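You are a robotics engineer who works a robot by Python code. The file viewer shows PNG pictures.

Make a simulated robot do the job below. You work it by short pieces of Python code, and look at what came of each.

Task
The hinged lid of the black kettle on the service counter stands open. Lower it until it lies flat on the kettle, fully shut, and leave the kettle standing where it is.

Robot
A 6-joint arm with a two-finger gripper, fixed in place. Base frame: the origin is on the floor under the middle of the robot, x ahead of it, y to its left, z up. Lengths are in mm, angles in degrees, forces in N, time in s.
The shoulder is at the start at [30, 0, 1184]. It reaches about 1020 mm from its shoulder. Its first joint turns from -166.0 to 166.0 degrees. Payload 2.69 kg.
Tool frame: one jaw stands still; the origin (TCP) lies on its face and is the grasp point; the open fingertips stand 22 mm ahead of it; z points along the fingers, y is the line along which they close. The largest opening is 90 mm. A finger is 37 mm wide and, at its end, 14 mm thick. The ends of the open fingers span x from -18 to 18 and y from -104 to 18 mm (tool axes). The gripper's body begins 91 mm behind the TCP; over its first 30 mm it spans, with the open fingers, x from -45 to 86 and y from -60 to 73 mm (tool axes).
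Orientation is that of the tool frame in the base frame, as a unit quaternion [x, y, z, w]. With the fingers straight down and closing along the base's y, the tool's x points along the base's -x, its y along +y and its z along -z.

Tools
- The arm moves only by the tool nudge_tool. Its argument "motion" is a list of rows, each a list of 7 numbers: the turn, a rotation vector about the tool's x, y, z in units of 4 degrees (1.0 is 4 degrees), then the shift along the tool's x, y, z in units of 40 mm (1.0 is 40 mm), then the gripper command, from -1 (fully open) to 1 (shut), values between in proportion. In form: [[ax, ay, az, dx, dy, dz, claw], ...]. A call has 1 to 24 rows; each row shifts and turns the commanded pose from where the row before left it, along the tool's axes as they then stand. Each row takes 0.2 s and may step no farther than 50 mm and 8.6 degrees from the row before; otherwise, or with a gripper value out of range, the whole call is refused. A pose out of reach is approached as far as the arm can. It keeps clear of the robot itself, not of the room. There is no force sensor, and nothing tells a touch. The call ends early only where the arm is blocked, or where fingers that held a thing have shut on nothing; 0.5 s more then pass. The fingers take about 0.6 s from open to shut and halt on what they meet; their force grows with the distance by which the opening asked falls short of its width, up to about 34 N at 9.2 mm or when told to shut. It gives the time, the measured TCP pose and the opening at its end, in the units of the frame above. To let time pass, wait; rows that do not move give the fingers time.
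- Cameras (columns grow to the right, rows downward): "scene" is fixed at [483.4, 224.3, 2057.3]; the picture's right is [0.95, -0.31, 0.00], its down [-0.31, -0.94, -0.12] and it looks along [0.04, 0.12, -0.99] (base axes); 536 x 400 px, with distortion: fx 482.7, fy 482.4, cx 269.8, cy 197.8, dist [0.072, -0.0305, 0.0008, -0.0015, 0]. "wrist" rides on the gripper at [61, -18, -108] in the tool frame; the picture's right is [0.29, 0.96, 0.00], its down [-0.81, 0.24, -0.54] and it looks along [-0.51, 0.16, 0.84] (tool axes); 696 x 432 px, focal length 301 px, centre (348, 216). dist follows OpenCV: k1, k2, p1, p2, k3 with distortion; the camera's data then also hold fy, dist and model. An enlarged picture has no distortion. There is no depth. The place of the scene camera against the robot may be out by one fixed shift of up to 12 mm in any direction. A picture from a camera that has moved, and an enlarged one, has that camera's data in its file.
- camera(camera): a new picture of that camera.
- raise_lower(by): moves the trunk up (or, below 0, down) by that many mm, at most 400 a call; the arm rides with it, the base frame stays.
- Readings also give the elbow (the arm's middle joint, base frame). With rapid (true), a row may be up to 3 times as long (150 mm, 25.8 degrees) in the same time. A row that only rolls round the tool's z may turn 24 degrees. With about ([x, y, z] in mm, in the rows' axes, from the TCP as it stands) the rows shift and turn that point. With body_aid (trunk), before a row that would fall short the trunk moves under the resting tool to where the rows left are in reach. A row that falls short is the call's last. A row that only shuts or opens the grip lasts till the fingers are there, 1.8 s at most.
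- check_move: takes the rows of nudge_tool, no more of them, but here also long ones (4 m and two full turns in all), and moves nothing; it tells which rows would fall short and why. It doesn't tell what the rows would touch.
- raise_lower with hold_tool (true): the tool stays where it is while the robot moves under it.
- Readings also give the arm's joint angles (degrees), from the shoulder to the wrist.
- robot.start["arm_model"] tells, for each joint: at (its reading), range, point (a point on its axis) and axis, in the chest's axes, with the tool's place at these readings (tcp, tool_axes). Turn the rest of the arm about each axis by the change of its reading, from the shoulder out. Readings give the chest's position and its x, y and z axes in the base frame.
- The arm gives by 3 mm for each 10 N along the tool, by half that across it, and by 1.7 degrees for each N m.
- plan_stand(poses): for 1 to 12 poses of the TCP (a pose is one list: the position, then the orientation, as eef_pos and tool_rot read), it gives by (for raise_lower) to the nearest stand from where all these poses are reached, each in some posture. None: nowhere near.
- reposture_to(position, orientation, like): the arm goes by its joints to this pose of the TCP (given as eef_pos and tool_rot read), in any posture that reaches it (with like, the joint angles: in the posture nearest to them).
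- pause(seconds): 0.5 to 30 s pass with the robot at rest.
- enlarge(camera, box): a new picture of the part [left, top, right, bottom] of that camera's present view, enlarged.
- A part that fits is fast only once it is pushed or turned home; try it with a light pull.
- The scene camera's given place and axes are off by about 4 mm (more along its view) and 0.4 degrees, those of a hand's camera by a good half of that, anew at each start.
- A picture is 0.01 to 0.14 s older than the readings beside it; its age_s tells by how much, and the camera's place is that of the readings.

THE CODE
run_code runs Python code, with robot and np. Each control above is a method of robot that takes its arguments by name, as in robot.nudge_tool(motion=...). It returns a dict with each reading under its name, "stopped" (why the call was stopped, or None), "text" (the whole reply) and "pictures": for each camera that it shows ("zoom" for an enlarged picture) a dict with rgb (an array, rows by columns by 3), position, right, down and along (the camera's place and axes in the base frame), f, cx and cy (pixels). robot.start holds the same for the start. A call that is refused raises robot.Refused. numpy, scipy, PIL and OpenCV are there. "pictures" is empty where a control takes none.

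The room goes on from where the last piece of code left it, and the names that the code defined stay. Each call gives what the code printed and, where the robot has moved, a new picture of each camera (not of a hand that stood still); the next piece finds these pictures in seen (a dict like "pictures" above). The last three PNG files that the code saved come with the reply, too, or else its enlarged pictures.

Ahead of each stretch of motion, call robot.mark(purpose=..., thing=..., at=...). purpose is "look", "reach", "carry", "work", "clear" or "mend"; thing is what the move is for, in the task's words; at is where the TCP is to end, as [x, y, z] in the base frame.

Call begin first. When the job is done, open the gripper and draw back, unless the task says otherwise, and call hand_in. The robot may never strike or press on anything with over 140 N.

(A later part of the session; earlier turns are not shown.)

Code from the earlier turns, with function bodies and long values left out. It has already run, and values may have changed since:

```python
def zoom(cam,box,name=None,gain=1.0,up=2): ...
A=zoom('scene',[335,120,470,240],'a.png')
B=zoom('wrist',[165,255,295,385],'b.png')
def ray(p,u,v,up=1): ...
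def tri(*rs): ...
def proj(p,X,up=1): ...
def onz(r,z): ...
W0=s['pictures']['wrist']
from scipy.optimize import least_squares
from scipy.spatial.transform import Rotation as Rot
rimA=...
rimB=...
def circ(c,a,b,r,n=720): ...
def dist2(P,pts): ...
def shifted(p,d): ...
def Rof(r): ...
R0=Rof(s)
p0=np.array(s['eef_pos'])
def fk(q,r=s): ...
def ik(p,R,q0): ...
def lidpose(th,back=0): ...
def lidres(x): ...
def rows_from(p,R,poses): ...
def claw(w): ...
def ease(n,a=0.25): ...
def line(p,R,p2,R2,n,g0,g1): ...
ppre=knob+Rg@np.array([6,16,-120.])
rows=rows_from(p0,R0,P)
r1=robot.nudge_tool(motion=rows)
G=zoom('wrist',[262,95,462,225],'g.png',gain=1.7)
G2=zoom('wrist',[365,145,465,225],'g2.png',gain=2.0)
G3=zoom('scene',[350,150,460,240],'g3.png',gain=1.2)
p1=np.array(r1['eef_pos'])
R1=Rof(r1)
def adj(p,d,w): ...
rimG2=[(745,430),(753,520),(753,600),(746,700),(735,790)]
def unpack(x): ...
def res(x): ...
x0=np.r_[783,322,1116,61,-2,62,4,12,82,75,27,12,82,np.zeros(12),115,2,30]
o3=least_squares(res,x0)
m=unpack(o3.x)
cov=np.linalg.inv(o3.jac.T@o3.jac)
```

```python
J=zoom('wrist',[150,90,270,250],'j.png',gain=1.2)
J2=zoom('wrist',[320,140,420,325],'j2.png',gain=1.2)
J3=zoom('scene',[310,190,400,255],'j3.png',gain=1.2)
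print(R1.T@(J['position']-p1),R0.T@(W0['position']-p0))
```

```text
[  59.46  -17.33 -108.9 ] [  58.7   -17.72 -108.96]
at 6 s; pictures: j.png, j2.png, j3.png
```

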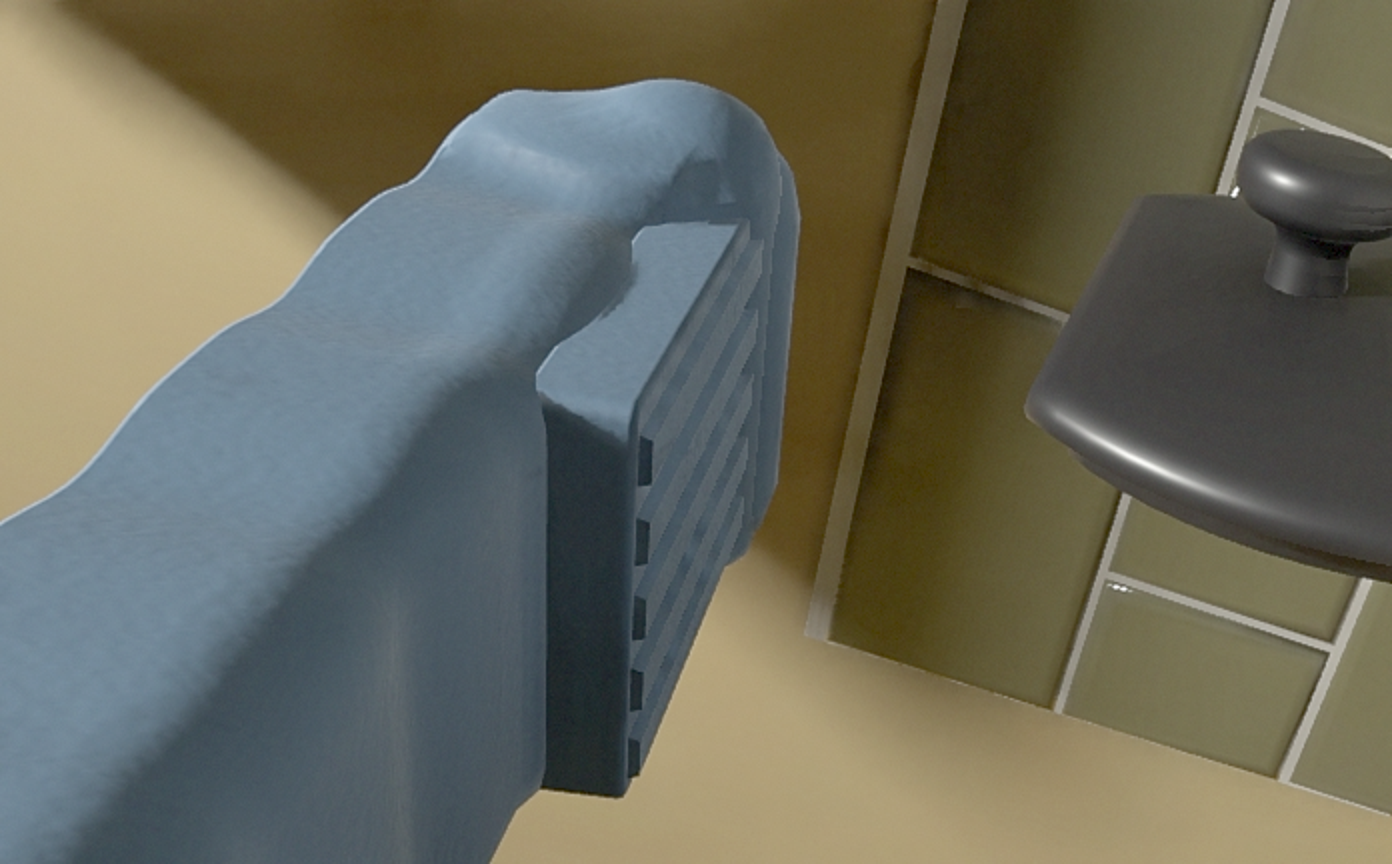

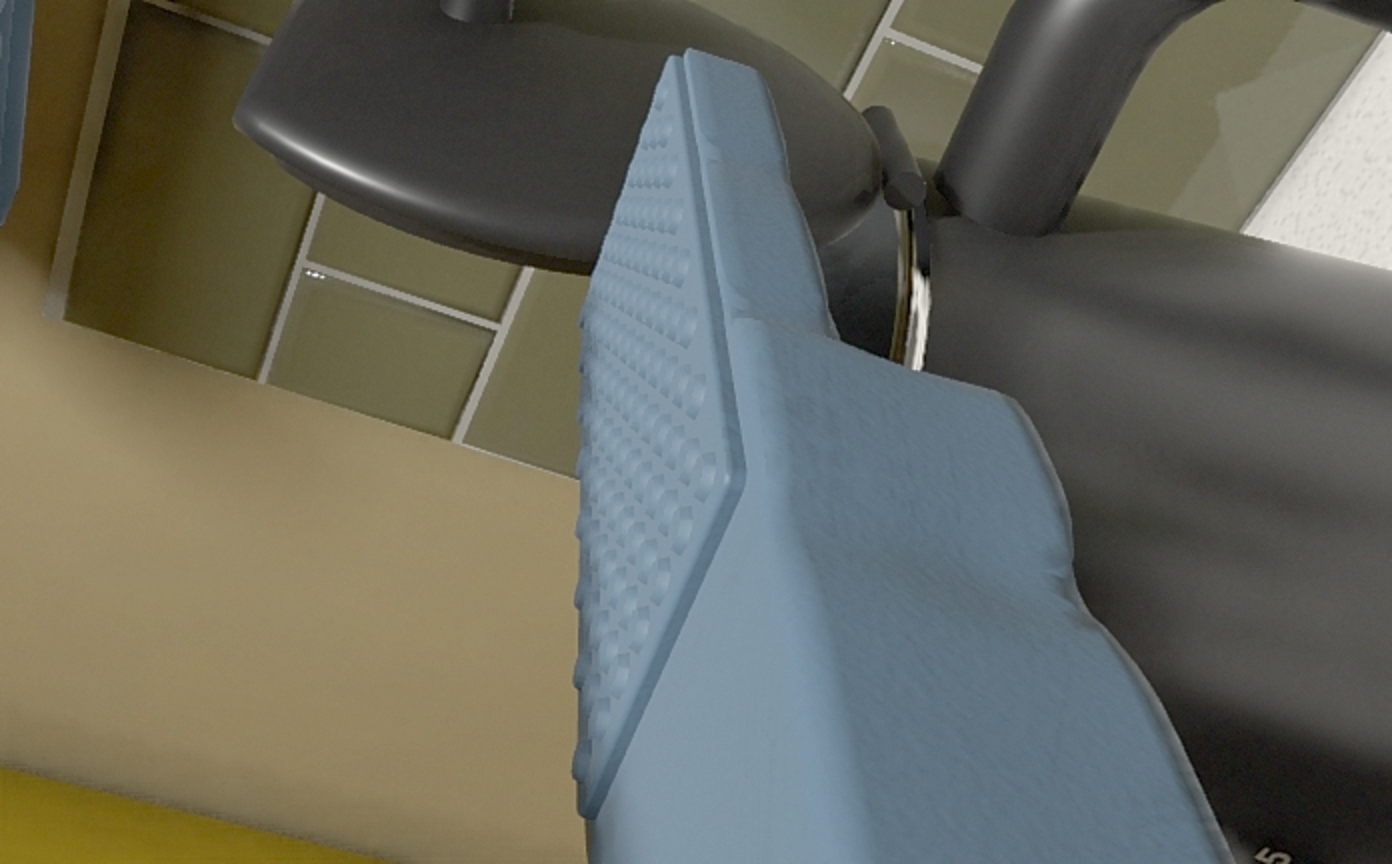

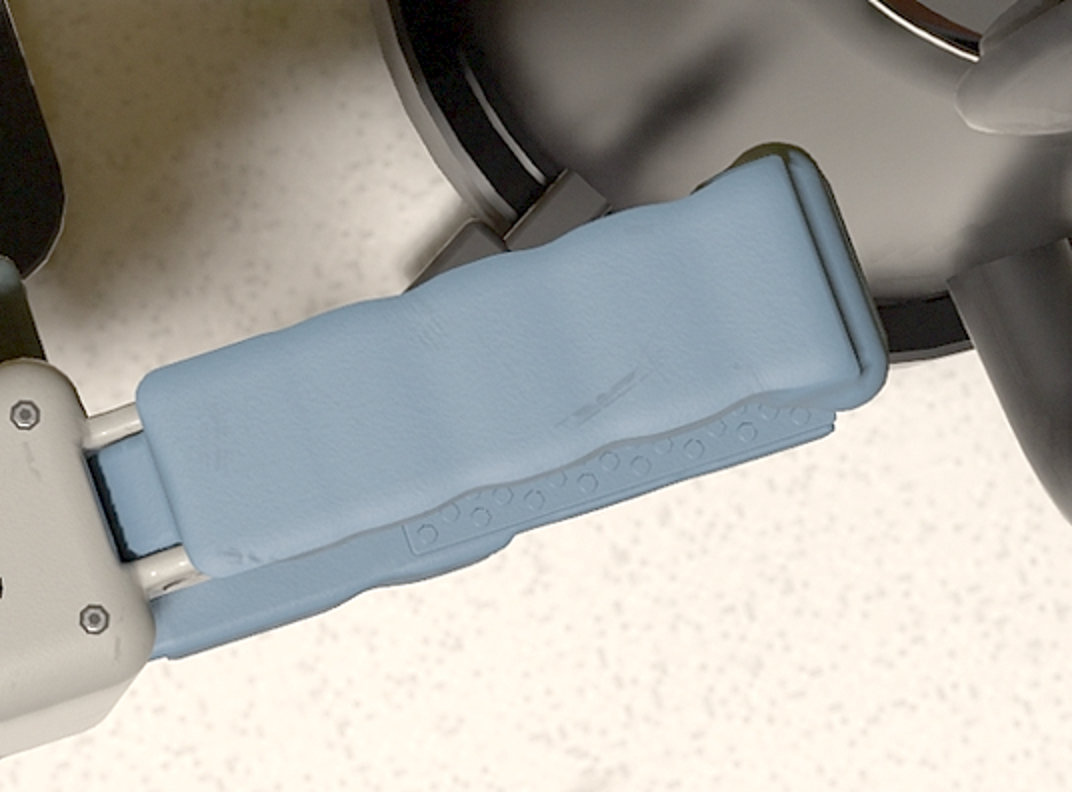

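```python
def sym(p,uv1,uv2,off=np.zeros(3)):
    o_,d1=ray(p,*uv1,2);_,d2=ray(p,*uv2,2)
    o_=R1.T@(o_-p1)+off;d1=R1.T@d1;d2=R1.T@d2;M=np.array([-1,1,1])
    return tri((o_,d1),(o_*M,d2*M))
for off in (np.zeros(3),np.array([1.5,-.7,1])):
    print('fixed tip',sym(J2,(671,56),(582,312),off),'rear',sym(J2,(729,478),(582,815),off))
    print('moving front',sym(J,(742,224),(728,560),off),'rear',sym(J,(632,415),(624,797),off))
    print('moving nose',sym(J,(788,175),(775,490),off))
```

```text
fixed tip (array([15.1,  3.6, 22.4]), [0.1, 0.1]) rear (array([ 15. ,   4. , -44.9]), [0.0, 0.0])
moving front (array([ 13.7, -53.9,   3. ]), [0.3, 0.3]) rear (array([ 13.4, -49.4, -26.6]), [0.1, 0.1])
moving nose (array([ 13.6, -54.6,  15. ]), [0.5, 0.5])
fixed tip (array([15.5,  3.4, 26.7]), [0.1, 0.1]) rear (array([ 15.3,   3.8, -42.3]), [0.0, 0.0])
moving front (array([ 14. , -55.5,   6.8]), [0.3, 0.3]) rear (array([ 13.7, -50.9, -23.6]), [0.1, 0.1])
moving nose (array([ 13.9, -56.3,  19.1]), [0.5, 0.5])
at 6 s; pictures: none, as the robot has not moved
```

```python
Rg=np.c_[m['nv'],np.cross(m['ax'],m['nv']),m['ax']]
pg=m['K']-Rg@np.array([-9.3,-11,-6])
print(pg,Rg)
P=line(p1,R1,pg,Rg,9,claw(55),claw(42))
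robot.mark(purpose='reach',thing='knob of the kettle lid',at=[float(v) for v in pg])
r2=robot.nudge_tool(motion=rows_from(p1,R1,P));print(r2['text'])
p2=np.array(r2['eef_pos']);R2=Rof(r2)
K1=zoom('wrist',[230,140,410,290],'k1.png',gain=1.6)
K2=zoom('scene',[360,150,470,240],'k2.png',gain=1.2)
```

```text
[ 784.    233.54 1192.36] [[-0.02 -0.    1.  ]
 [-0.99 -0.15 -0.02]
 [ 0.15 -0.99 -0.  ]]
time: 7.8
eef_pos: [781.8, 233.9, 1191.5]
tool_rot: [0.531, -0.465, 0.543, -0.454]
grip_width: 42.0
joint angles: [-24.9, 41.5, 0.0, 99.9, -147.9, 56.2, 61.7]
elbow: [300.5, 128.1, 1461.1]
joints allow a turn about the tool's z of: [110.0, -230.0]
trunk travel left (down, up): [-253.0, 287.0]
chest position: [3.2, 1.9, 1183.0]
chest axes: [[1.0, 0.0, -0.0035], [0.0, 1.0, -0.0013], [0.0035, 0.0013, 1.0]]
at 8 s; pictures: scene, wrist, k1.png, k2.png
```

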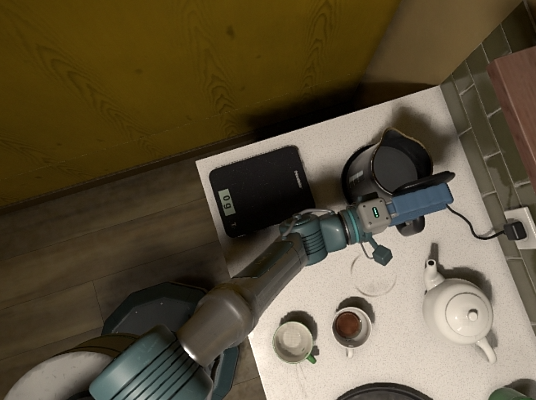

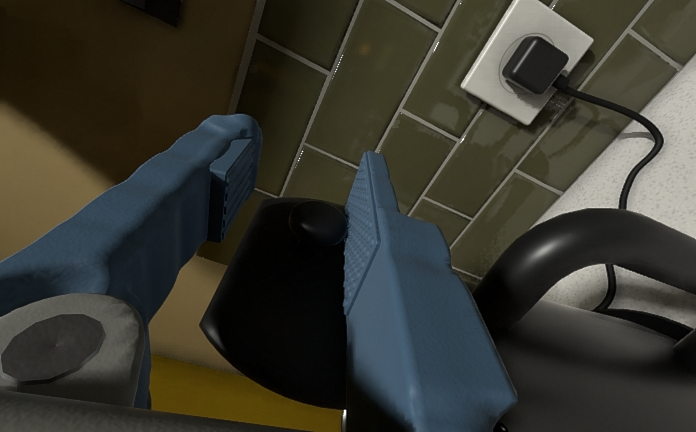

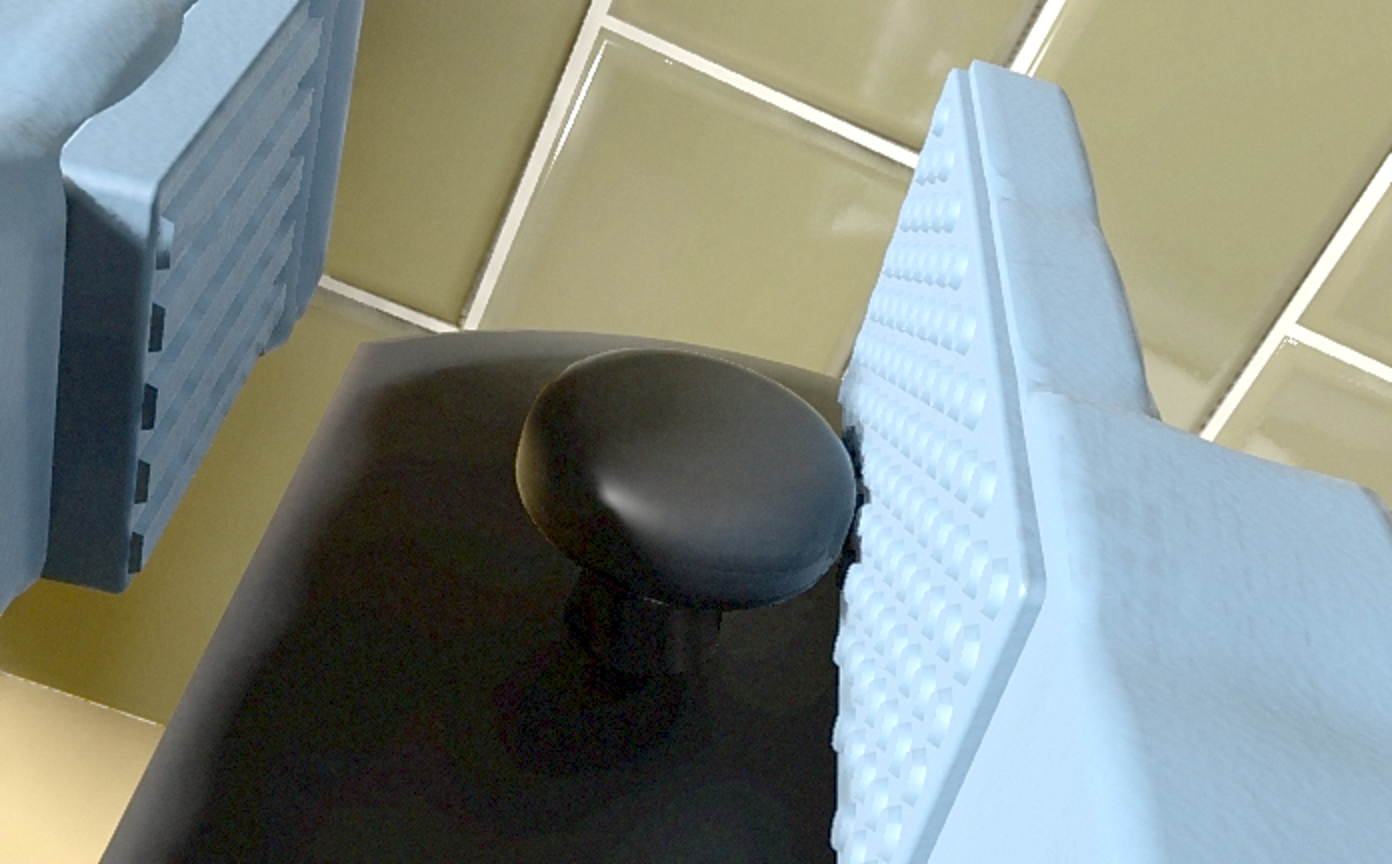

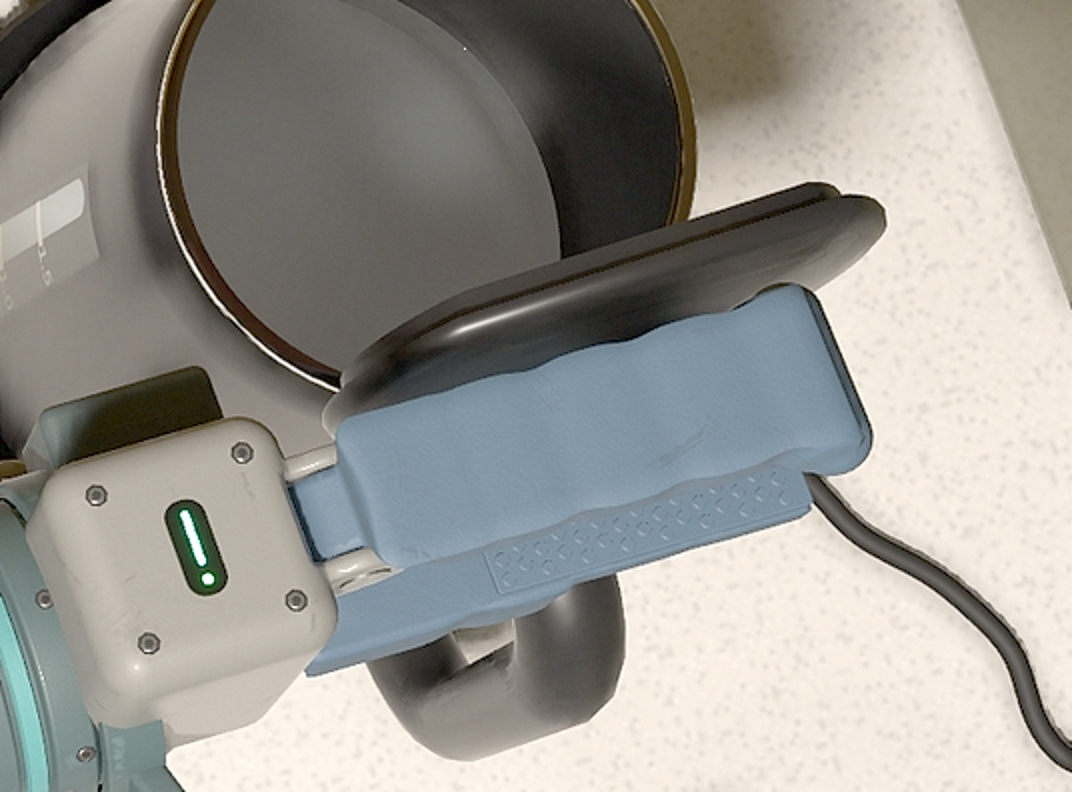

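```python
dw,ww=o3.x[19:22],o3.x[22:25]
k1=adj(K1,R2@dw,R2@ww)
print('pred',proj(k1,m['K'],2),'raw',proj(K1,m['K'],2),'cam',R2.T@(K1['position']-p2))
X,e=tri(ray(K1,686,478,2),ray(G,458,196,2),ray(B,375,630,2));print(X,e,R2.T@(X-p2))
X,e=tri(ray(K1,686,478,2),ray(G,458,196,2));print(X,e,R2.T@(X-p2))
oo,d=ray(K1,686,478,2);dep=24.04*K1['f']*2/345;X=oo+d*dep/(d@K1['along']);print('by size',X,R2.T@(X-p2))
print('model',R2.T@(m['K']-p2),R2.T@(m['H']-p2),R2.T@m['ax'])
for uv in [(858,497),(866,497)]:
    oo,d=ray(K1,*uv,2);oo=R2.T@(oo-p2);d=R2.T@d;print(oo+d*(3-oo[1])/d[1])
```

```text
pred [[696.   446.31]] raw [[667.83 459.68]] cam [  59.85  -18.47 -107.67]
[ 782.3  246.6 1199.5] [1.2, 1.9, 0.9] [-11.32  -9.87   0.23]
[ 773.4  242.2 1200.5] [0.4, 0.4] [ -6.61 -10.17  -8.56]
by size [ 774.8   243.29 1200.65] [ -7.7  -10.48  -7.18]
model [ -8.8  -11.83  -3.82] [-32.8   63.32  -4.1 ] [-0.01  0.    1.  ]
[-10.88   3.     0.6 ]
[-8.85  3.   -2.24]
at 8 s; pictures: none, as the robot has not moved
```

```python
g=claw(18.5)
robot.mark(purpose='reach',thing='knob of the kettle lid',at=[float(v) for v in p2+R2@[0,-1.7,0]])
r3=robot.nudge_tool(motion=[[0,0,0,0,-1.7/40,0,claw(32)],[0,0,0,0,0,0,g]]);print(r3['text'])
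p3=np.array(r3['eef_pos']);R3=Rof(r3)
K3=zoom('wrist',[230,140,410,290],'k3.png',gain=1.6)
if 20<r3['grip_width']<27:
    ab=np.array([-32,66.1,-6]);tot=-80.
    du=np.diff(np.r_[0,ease(17,0.3)])
    arc=[[0,0,float(tot*u/4),0,0,0,g] for u in du]
    pe=p3+R3@(ab-Rot.from_euler('z',tot,degrees=True).apply(ab));print(pe,max(abs(du*tot)))
    robot.mark(purpose='work',thing='hinged lid of the black kettle',at=[float(v) for v in pe])
    r4=robot.nudge_tool(motion=arc,about=ab.tolist());print(r4['text'])
    p4=np.array(r4['eef_pos']);R4=Rof(r4)
    K4=zoom('wrist',[140,150,540,432],'k4.png',gain=1.6)
    K5=zoom('scene',[335,120,470,240],'k5.png',gain=1.2)
```

```text
time: 8.8
eef_pos: [784.1, 235.0, 1190.7]
tool_rot: [0.531, -0.467, 0.542, -0.454]
grip_width: 19.1
joint angles: [-25.0, 41.3, 0.0, 99.9, -147.7, 56.0, 61.7]
elbow: [302.9, 128.1, 1462.1]
joints allow a turn about the tool's z of: [110.0, -230.0]
trunk travel left (down, up): [-253.0, 287.0]
chest position: [4.5, 0.7, 1184.4]
chest axes: [[1.0, 0.0, -0.0043], [0.0, 1.0, -0.0017], [0.0043, 0.0017, 1.0]]
at 9 s; pictures: scene, wrist, k3.png
```

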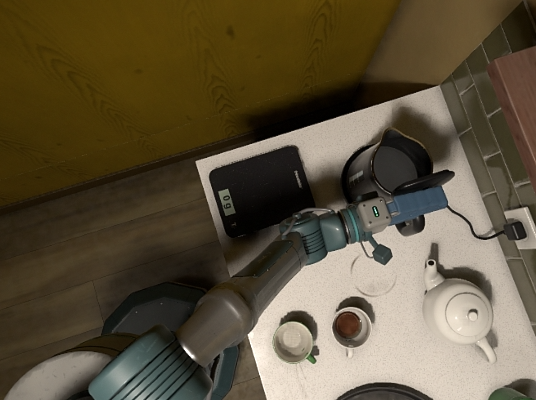

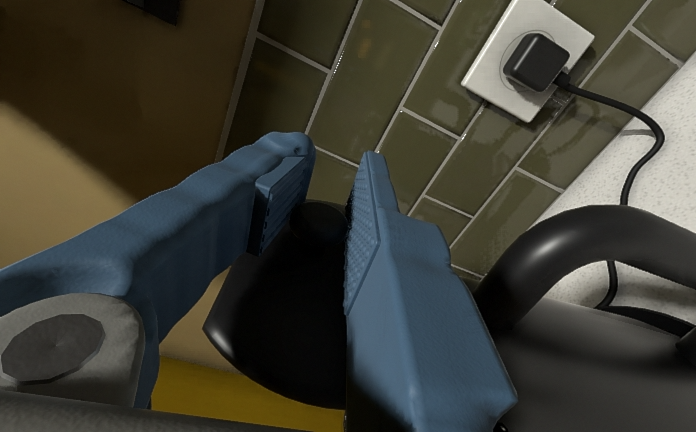

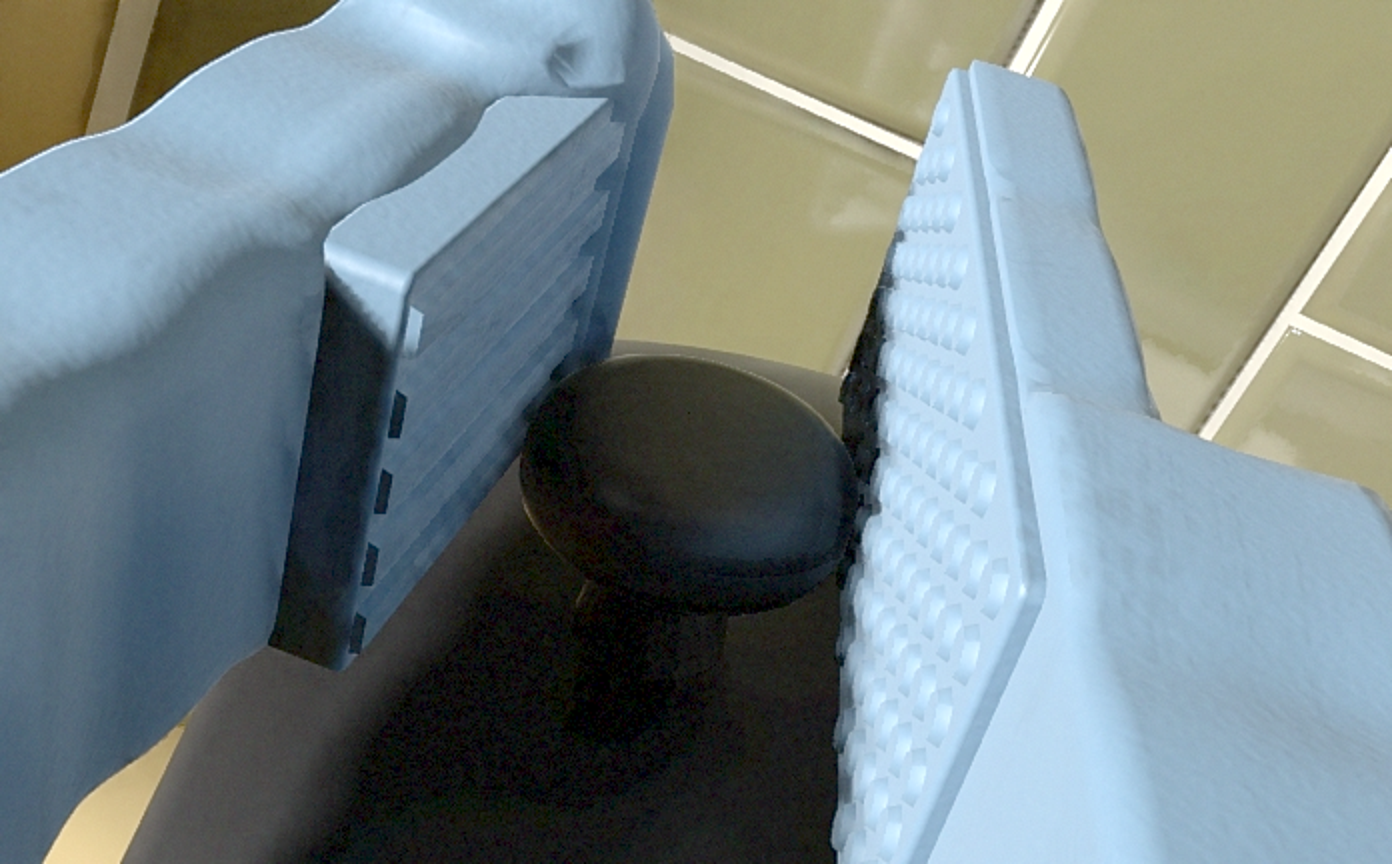

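```python
g=claw(14.5)
robot.mark(purpose='reach',thing='knob of the kettle lid',at=[float(v) for v in p3])
r3=robot.nudge_tool(motion=[[0,0,0,0,0,0,g]]);print(r3['text'])
p3=np.array(r3['eef_pos']);R3=Rof(r3)
K3=zoom('wrist',[230,140,410,290],'k3.png',gain=1.6)
if 16<r3['grip_width']<24:
    ab=np.array([-32,65.5,-6]);tot=-80.
    du=np.diff(np.r_[0,ease(17,0.3)])
    arc=[[0,0,float(tot*u/4),0,0,0,g] for u in du]
    pe=p3+R3@(ab-Rot.from_euler('z',tot,degrees=True).apply(ab));print(pe,max(abs(du*tot)))
    robot.mark(purpose='work',thing='hinged lid of the black kettle',at=[float(v) for v in pe])
    r4=robot.nudge_tool(motion=arc,about=ab.tolist());print(r4['text'])
    p4=np.array(r4['eef_pos']);R4=Rof(r4)
    K4=zoom('wrist',[140,150,540,432],'k4.png',gain=1.6)
    K5=zoom('scene',[335,120,470,240],'k5.png',gain=1.2)
```

```text
time: 9.4
eef_pos: [784.1, 235.1, 1190.9]
tool_rot: [0.534, -0.466, 0.542, -0.452]
grip_width: 18.4
joint angles: [-25.0, 41.1, 0.0, 100.0, -147.5, 55.7, 61.3]
elbow: [297.5, 126.3, 1462.4]
joints allow a turn about the tool's z of: [110.0, -230.0]
trunk travel left (down, up): [-253.0, 287.0]
chest position: [4.7, 0.9, 1184.4]
chest axes: [[1.0, 0.0, -0.0044], [-0.0001, 1.0, -0.0019], [0.0044, 0.0019, 1.0]]
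[ 785.88  321.33 1154.24] 6.721581548599671
time: 13.1
eef_pos: [783.1, 319.8, 1159.9]
tool_rot: [0.706, -0.016, 0.708, 0.003]
grip_width: 18.4
joint angles: [-32.3, 49.1, 0.0, 90.1, -138.8, 57.4, -24.3]
elbow: [310.0, 177.2, 1419.2]
joints allow a turn about the tool's z of: [190.0, -140.0]
trunk travel left (down, up): [-253.0, 287.0]
chest position: [2.7, 2.2, 1183.7]
chest axes: [[1.0, 0.0, -0.0028], [-0.0001, 1.0, -0.0013], [0.0028, 0.0013, 1.0]]
at 13 s; pictures: scene, wrist, k3.png, k4.png, k5.png
```

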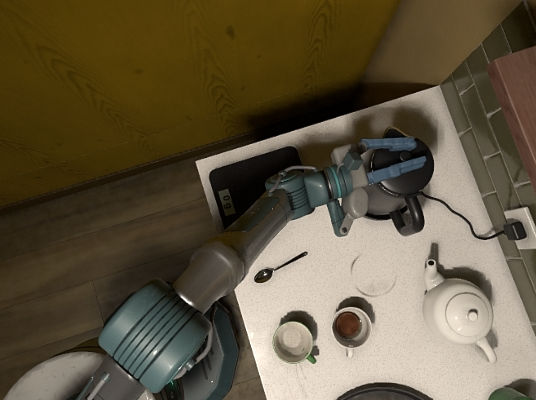

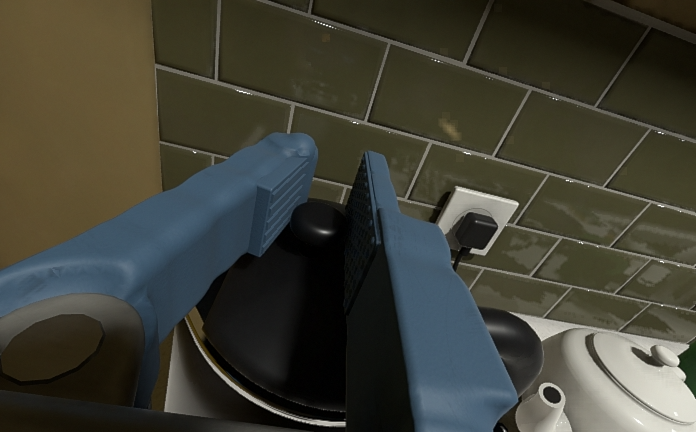

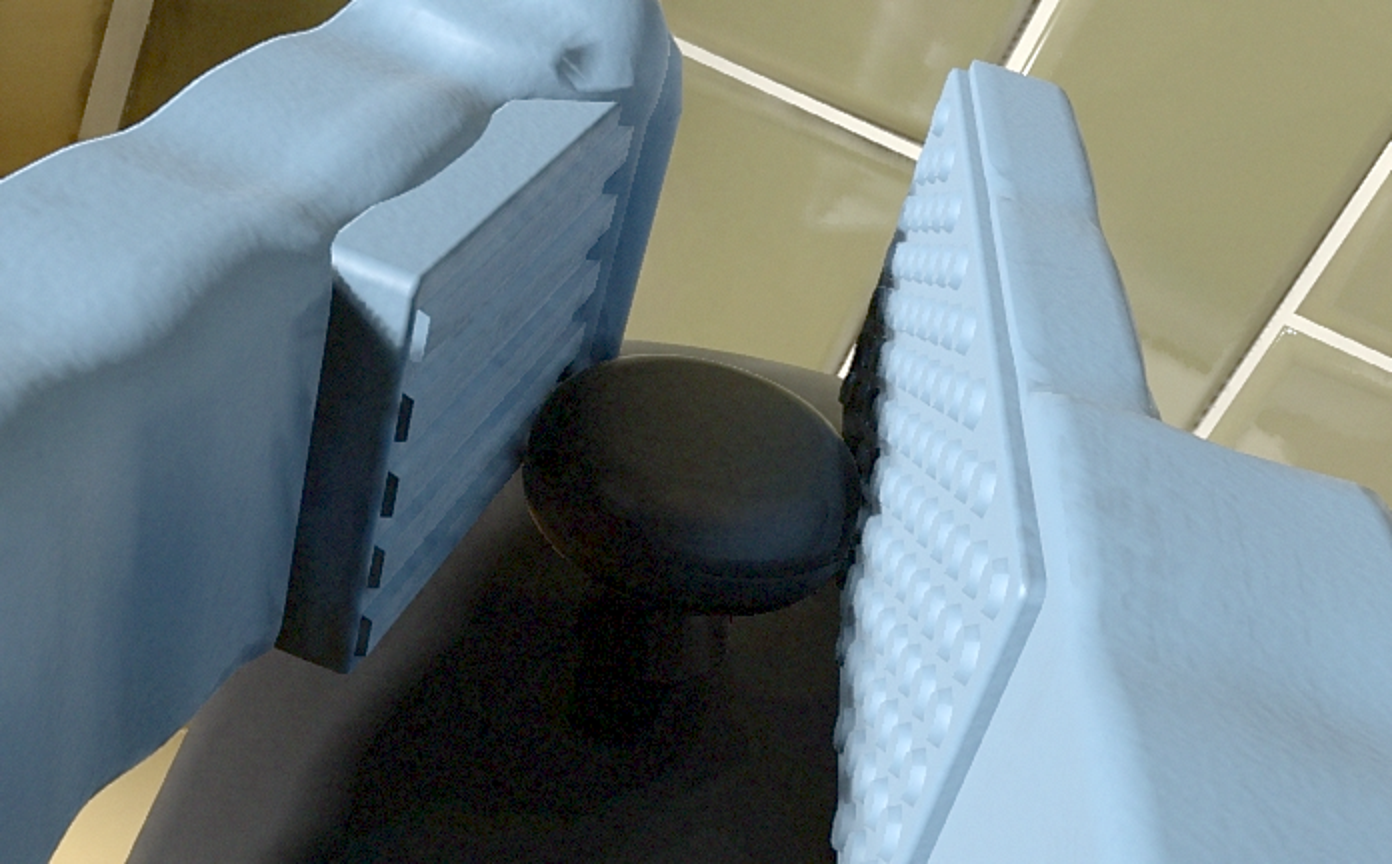

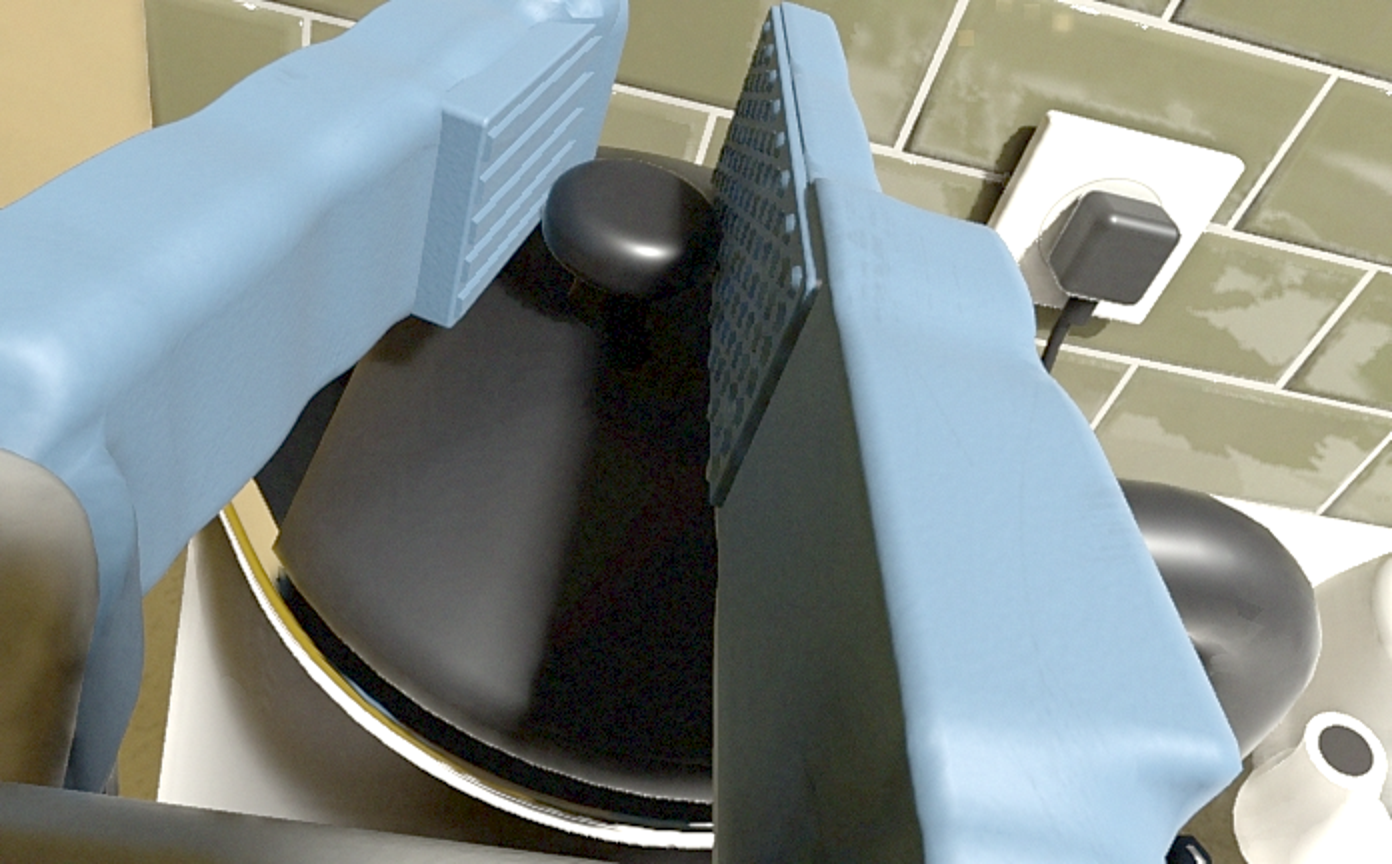

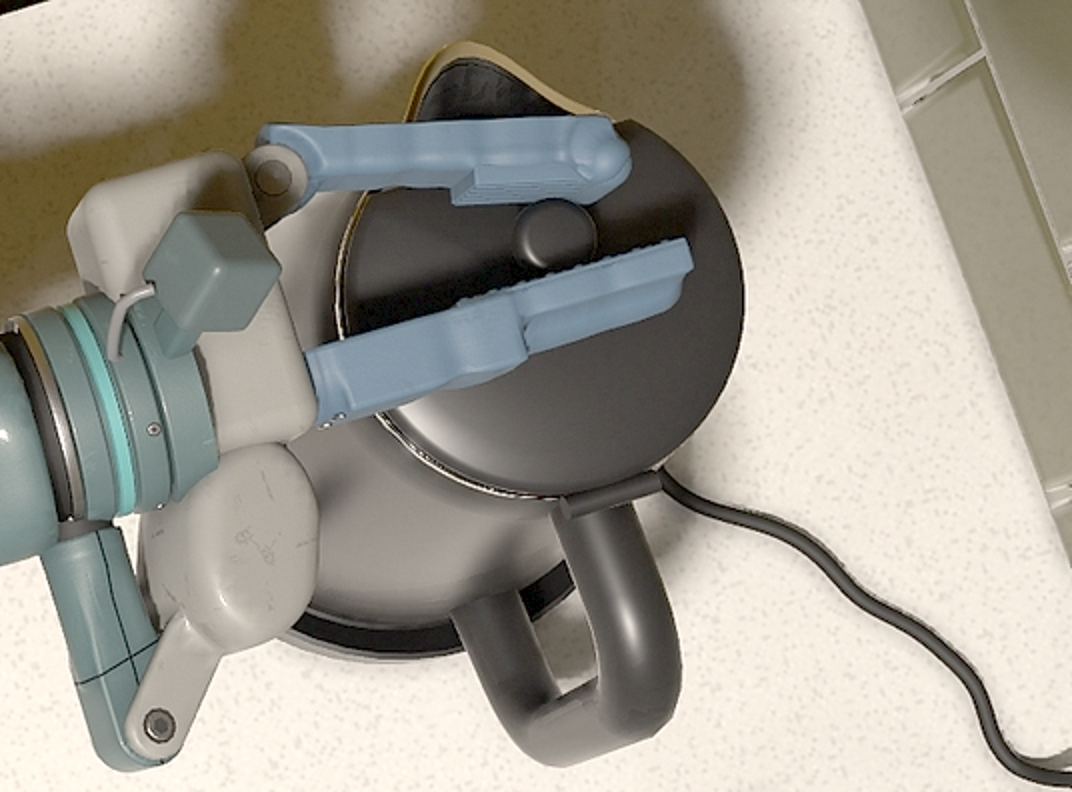

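```python
L1=zoom('wrist',[170,290,360,432],'l1.png',gain=2.0)
L2=zoom('scene',[365,122,445,202],'l2.png',gain=1.7)
L3=zoom('wrist',[230,140,410,290],'l3.png',gain=1.6)
```

```text
at 13 s; pictures: l1.png, l2.png, l3.png
```

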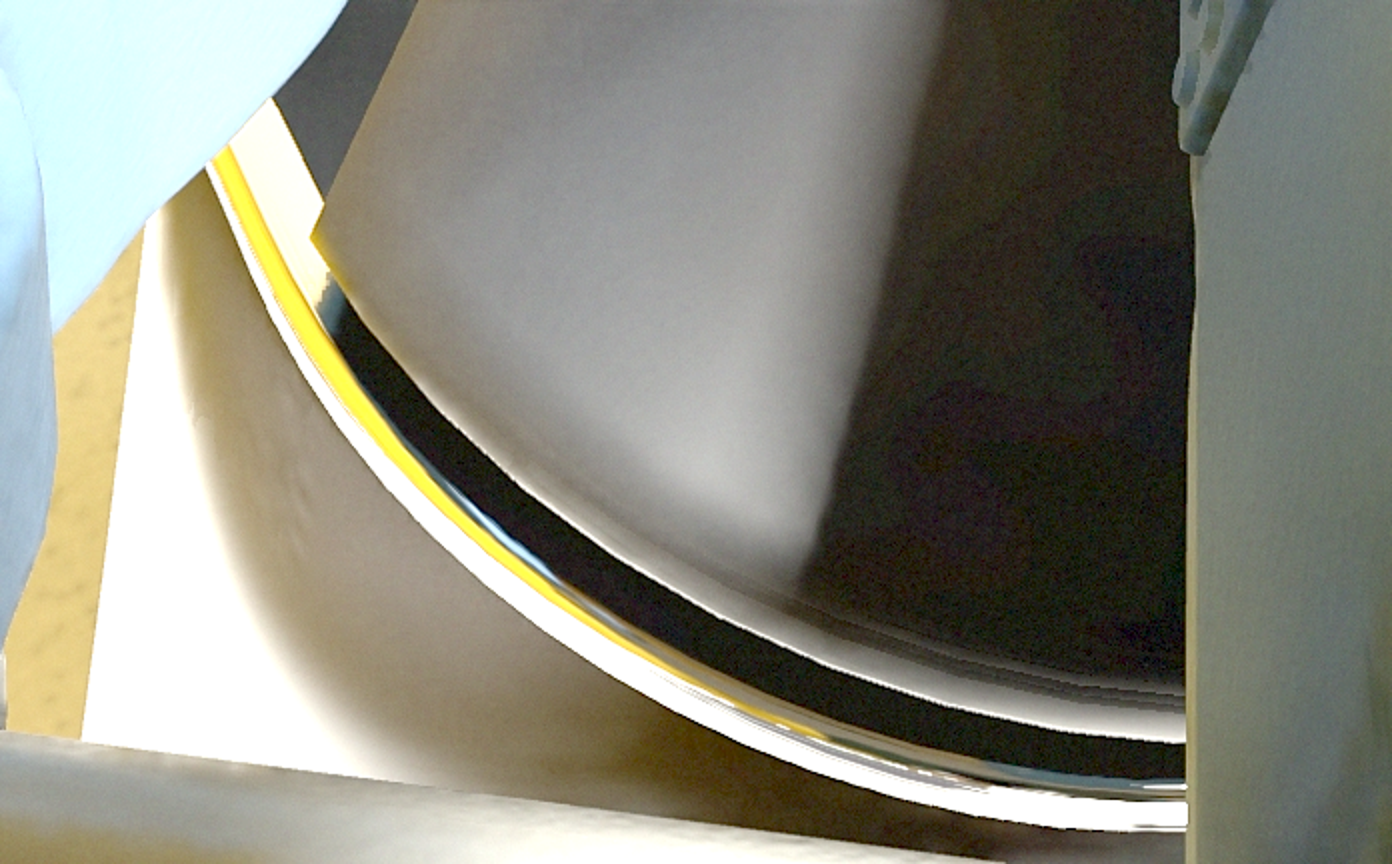

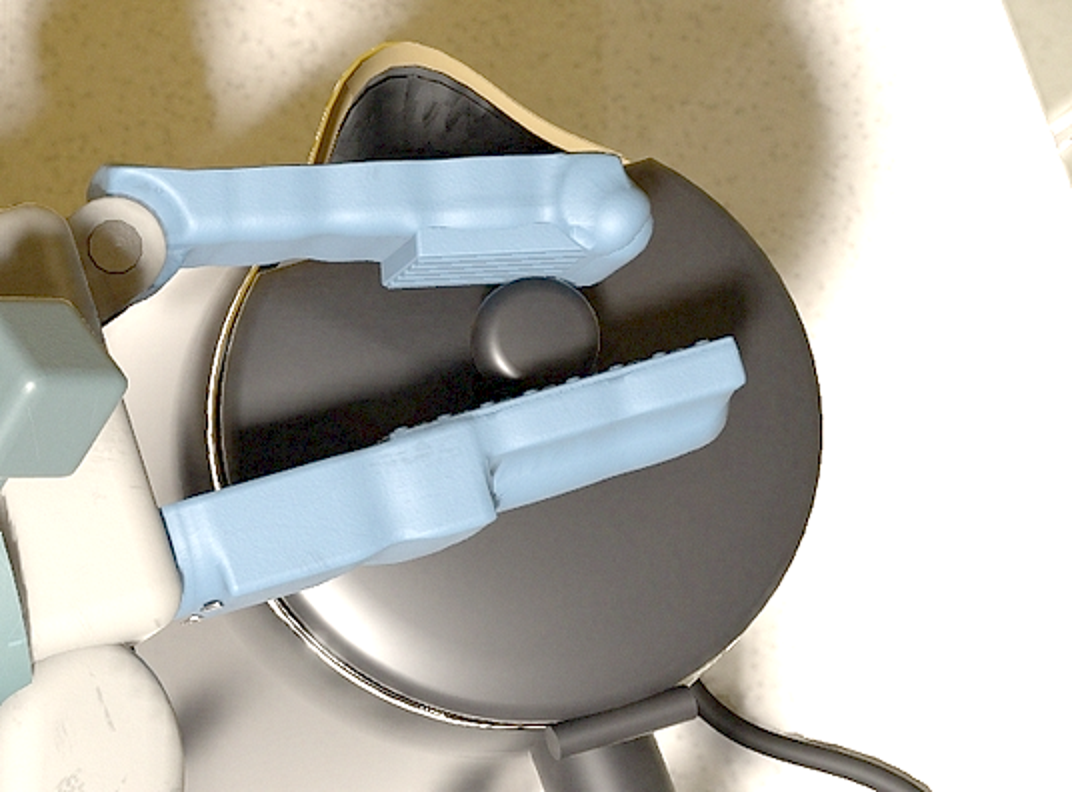

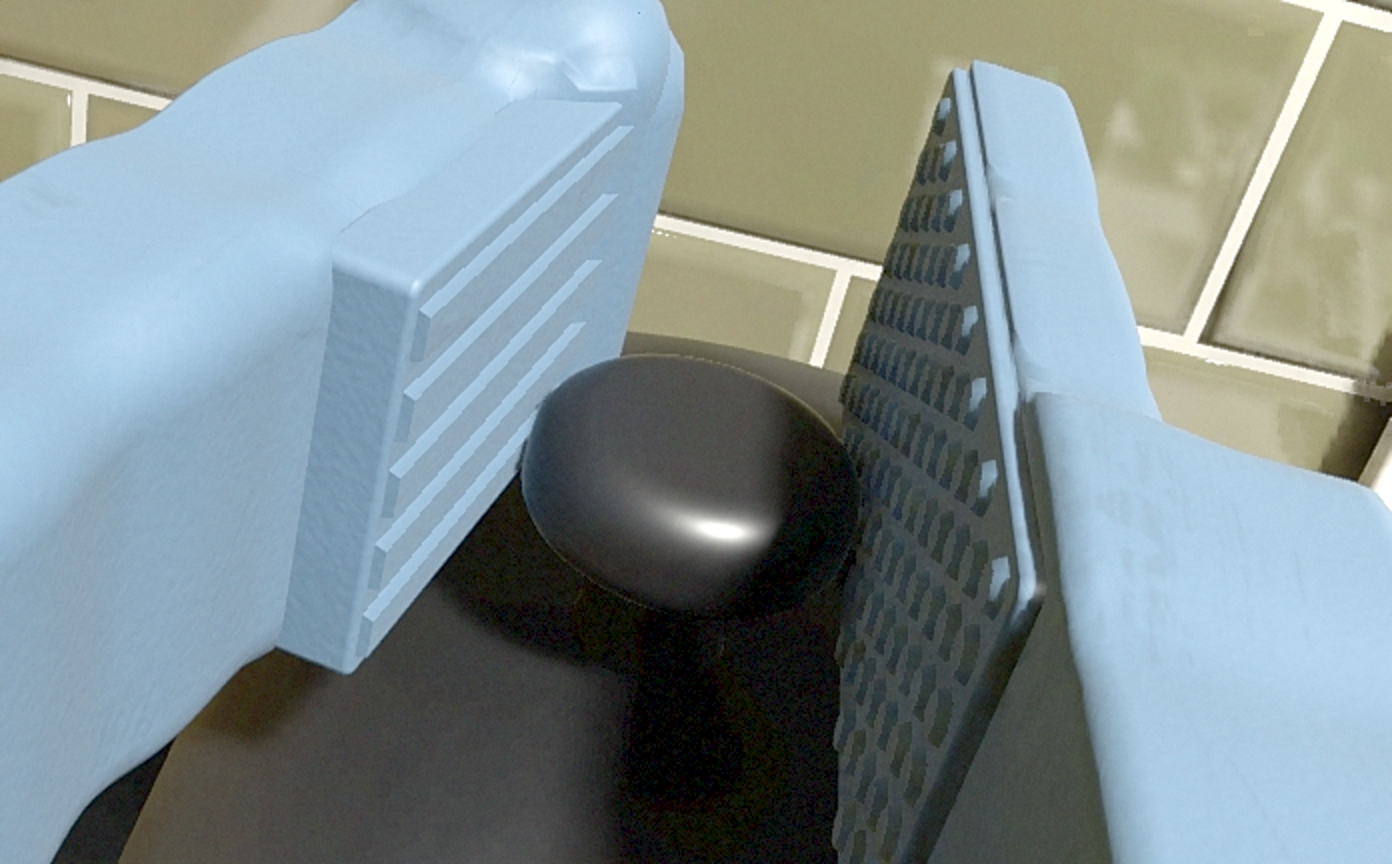

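```python
rimL1=[(206,168),(240,250),(285,347),(345,440),(420,527),(510,603),(620,682),(740,742),(860,789),(980,818),(1080,830),(1180,832)]
lidL1=[(311,240),(355,312),(420,391),(505,472),(600,544),(720,616),(850,675),(980,715),(1090,734),(1180,742)]
lidL2=[(655,159),(720,200),(775,260),(808,330),(822,420),(812,510),(778,592),(730,650),(520,720),(450,711),(380,686),(320,643),(224,470),(222,400),(236,330),(258,275)]
rimL2=[(212,485),(206,420),(218,340),(245,277),(270,605),(315,652),(375,692),(440,718),(510,728)]
ds,ws=o3.x[13:16],o3.x[16:19]
def fitlid(l1,l2,rim1,lid1,rim2,lid2):
    def f(x):
        c=x[:3];r=x[3];rl=x[4];h=x[5];t=np.radians(x[6]);dy=x[7]
        a=shifted(l2,np.r_[x[8:10],0])
        Cr=circ(c,m['ax'],m['fw'],r);Cl=circ(c+[0,0,h]+dy*m['fw'],m['ax'],m['fw']*np.cos(t)+[0,0,np.sin(t)],rl)
        return np.r_[dist2(proj(l1,Cr,2),rim1)/3,dist2(proj(l1,Cl,2),lid1)/3,dist2(proj(a,Cr,2),rim2)/2,dist2(proj(a,Cl,2),lid2)/2,(r-60.7)/.5,x[8:10]/2]
    o=least_squares(f,np.r_[m['c'],60.7,60,5,1,0,0,0]);sd=np.sqrt(np.diag(np.linalg.inv(o.jac.T@o.jac)))
    print('c,r,rl,h,tilt,dy',o.x,sd,o.cost);return o
o4=fitlid(adj(L1,R4@dw,R4@ww),adj(L2,ds,ws),rimL1,lidL1,rimL2,lidL2)
o4=fitlid(L1,adj(L2,ds,ws),rimL1,lidL1,rimL2,lidL2)
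print('knob',tri(ray(adj(L2,ds,ws),535,340,2),ray(L3,692,486,2)),p4+R4@[-8,-10,-6])
print('hinge',onz(ray(adj(L2,ds,ws),553,741,2),1124),onz(ray(adj(L2,ds,ws),690,701,2),1124))
```

```text
c,r,rl,h,tilt,dy [ 777.72  320.05 1119.7    60.86   59.91    7.13    1.99   -0.33   -2.56
   -0.63] [0.62 0.14 1.09 0.24 0.11 0.5  0.53 0.2  0.25 0.25] 16.424100855835977
c,r,rl,h,tilt,dy [ 779.1   318.22 1120.5    60.78   59.85    7.21    1.97   -0.3    -0.9
   -2.35] [0.62 0.14 1.1  0.24 0.11 0.51 0.53 0.2  0.25 0.25] 16.10459448005799
knob (array([ 780.1,  331.4, 1149.8]), [1.0, 1.0]) [ 777.4   330.1  1152.07]
hinge [ 765.   258.7 1124. ] [ 793.4  257.9 1124. ]
at 13 s; pictures: none, as the robot has not moved
```

```python
pe=p4+R4@(ab-Rot.from_euler('z',-4,degrees=True).apply(ab))
robot.mark(purpose='work',thing='hinged lid of the black kettle',at=[float(v) for v in pe])
r5=robot.nudge_tool(motion=[[0,0,-a/4,0,0,0,g] for a in (1.6,1.5,0.9)],about=ab.tolist());print(r5['text'],pe)
p5=np.array(r5['eef_pos']);R5=Rof(r5)
M1=zoom('wrist',[170,290,360,432],'m1.png',gain=2.0)
M2=zoom('scene',[365,122,445,202],'m2.png',gain=1.7)
M3=zoom('wrist',[230,140,410,290],'m3.png',gain=1.6)
```

```text
time: 14.0
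eef_pos: [784.6, 320.7, 1158.0]
tool_rot: [0.704, 0.005, 0.709, 0.022]
grip_width: 18.4
joint angles: [-32.4, 49.6, 0.0, 89.8, -138.9, 57.7, -27.5]
elbow: [311.5, 177.1, 1417.5]
joints allow a turn about the tool's z of: [200.0, -140.0]
trunk travel left (down, up): [-253.0, 287.0]
chest position: [2.2, 2.0, 1183.7]
chest axes: [[1.0, 0.0, -0.0024], [0.0, 1.0, -0.0011], [0.0024, 0.0011, 1.0]] [ 783.17  321.96 1155.29]
at 14 s; pictures: scene, wrist, m1.png, m2.png, m3.png
```

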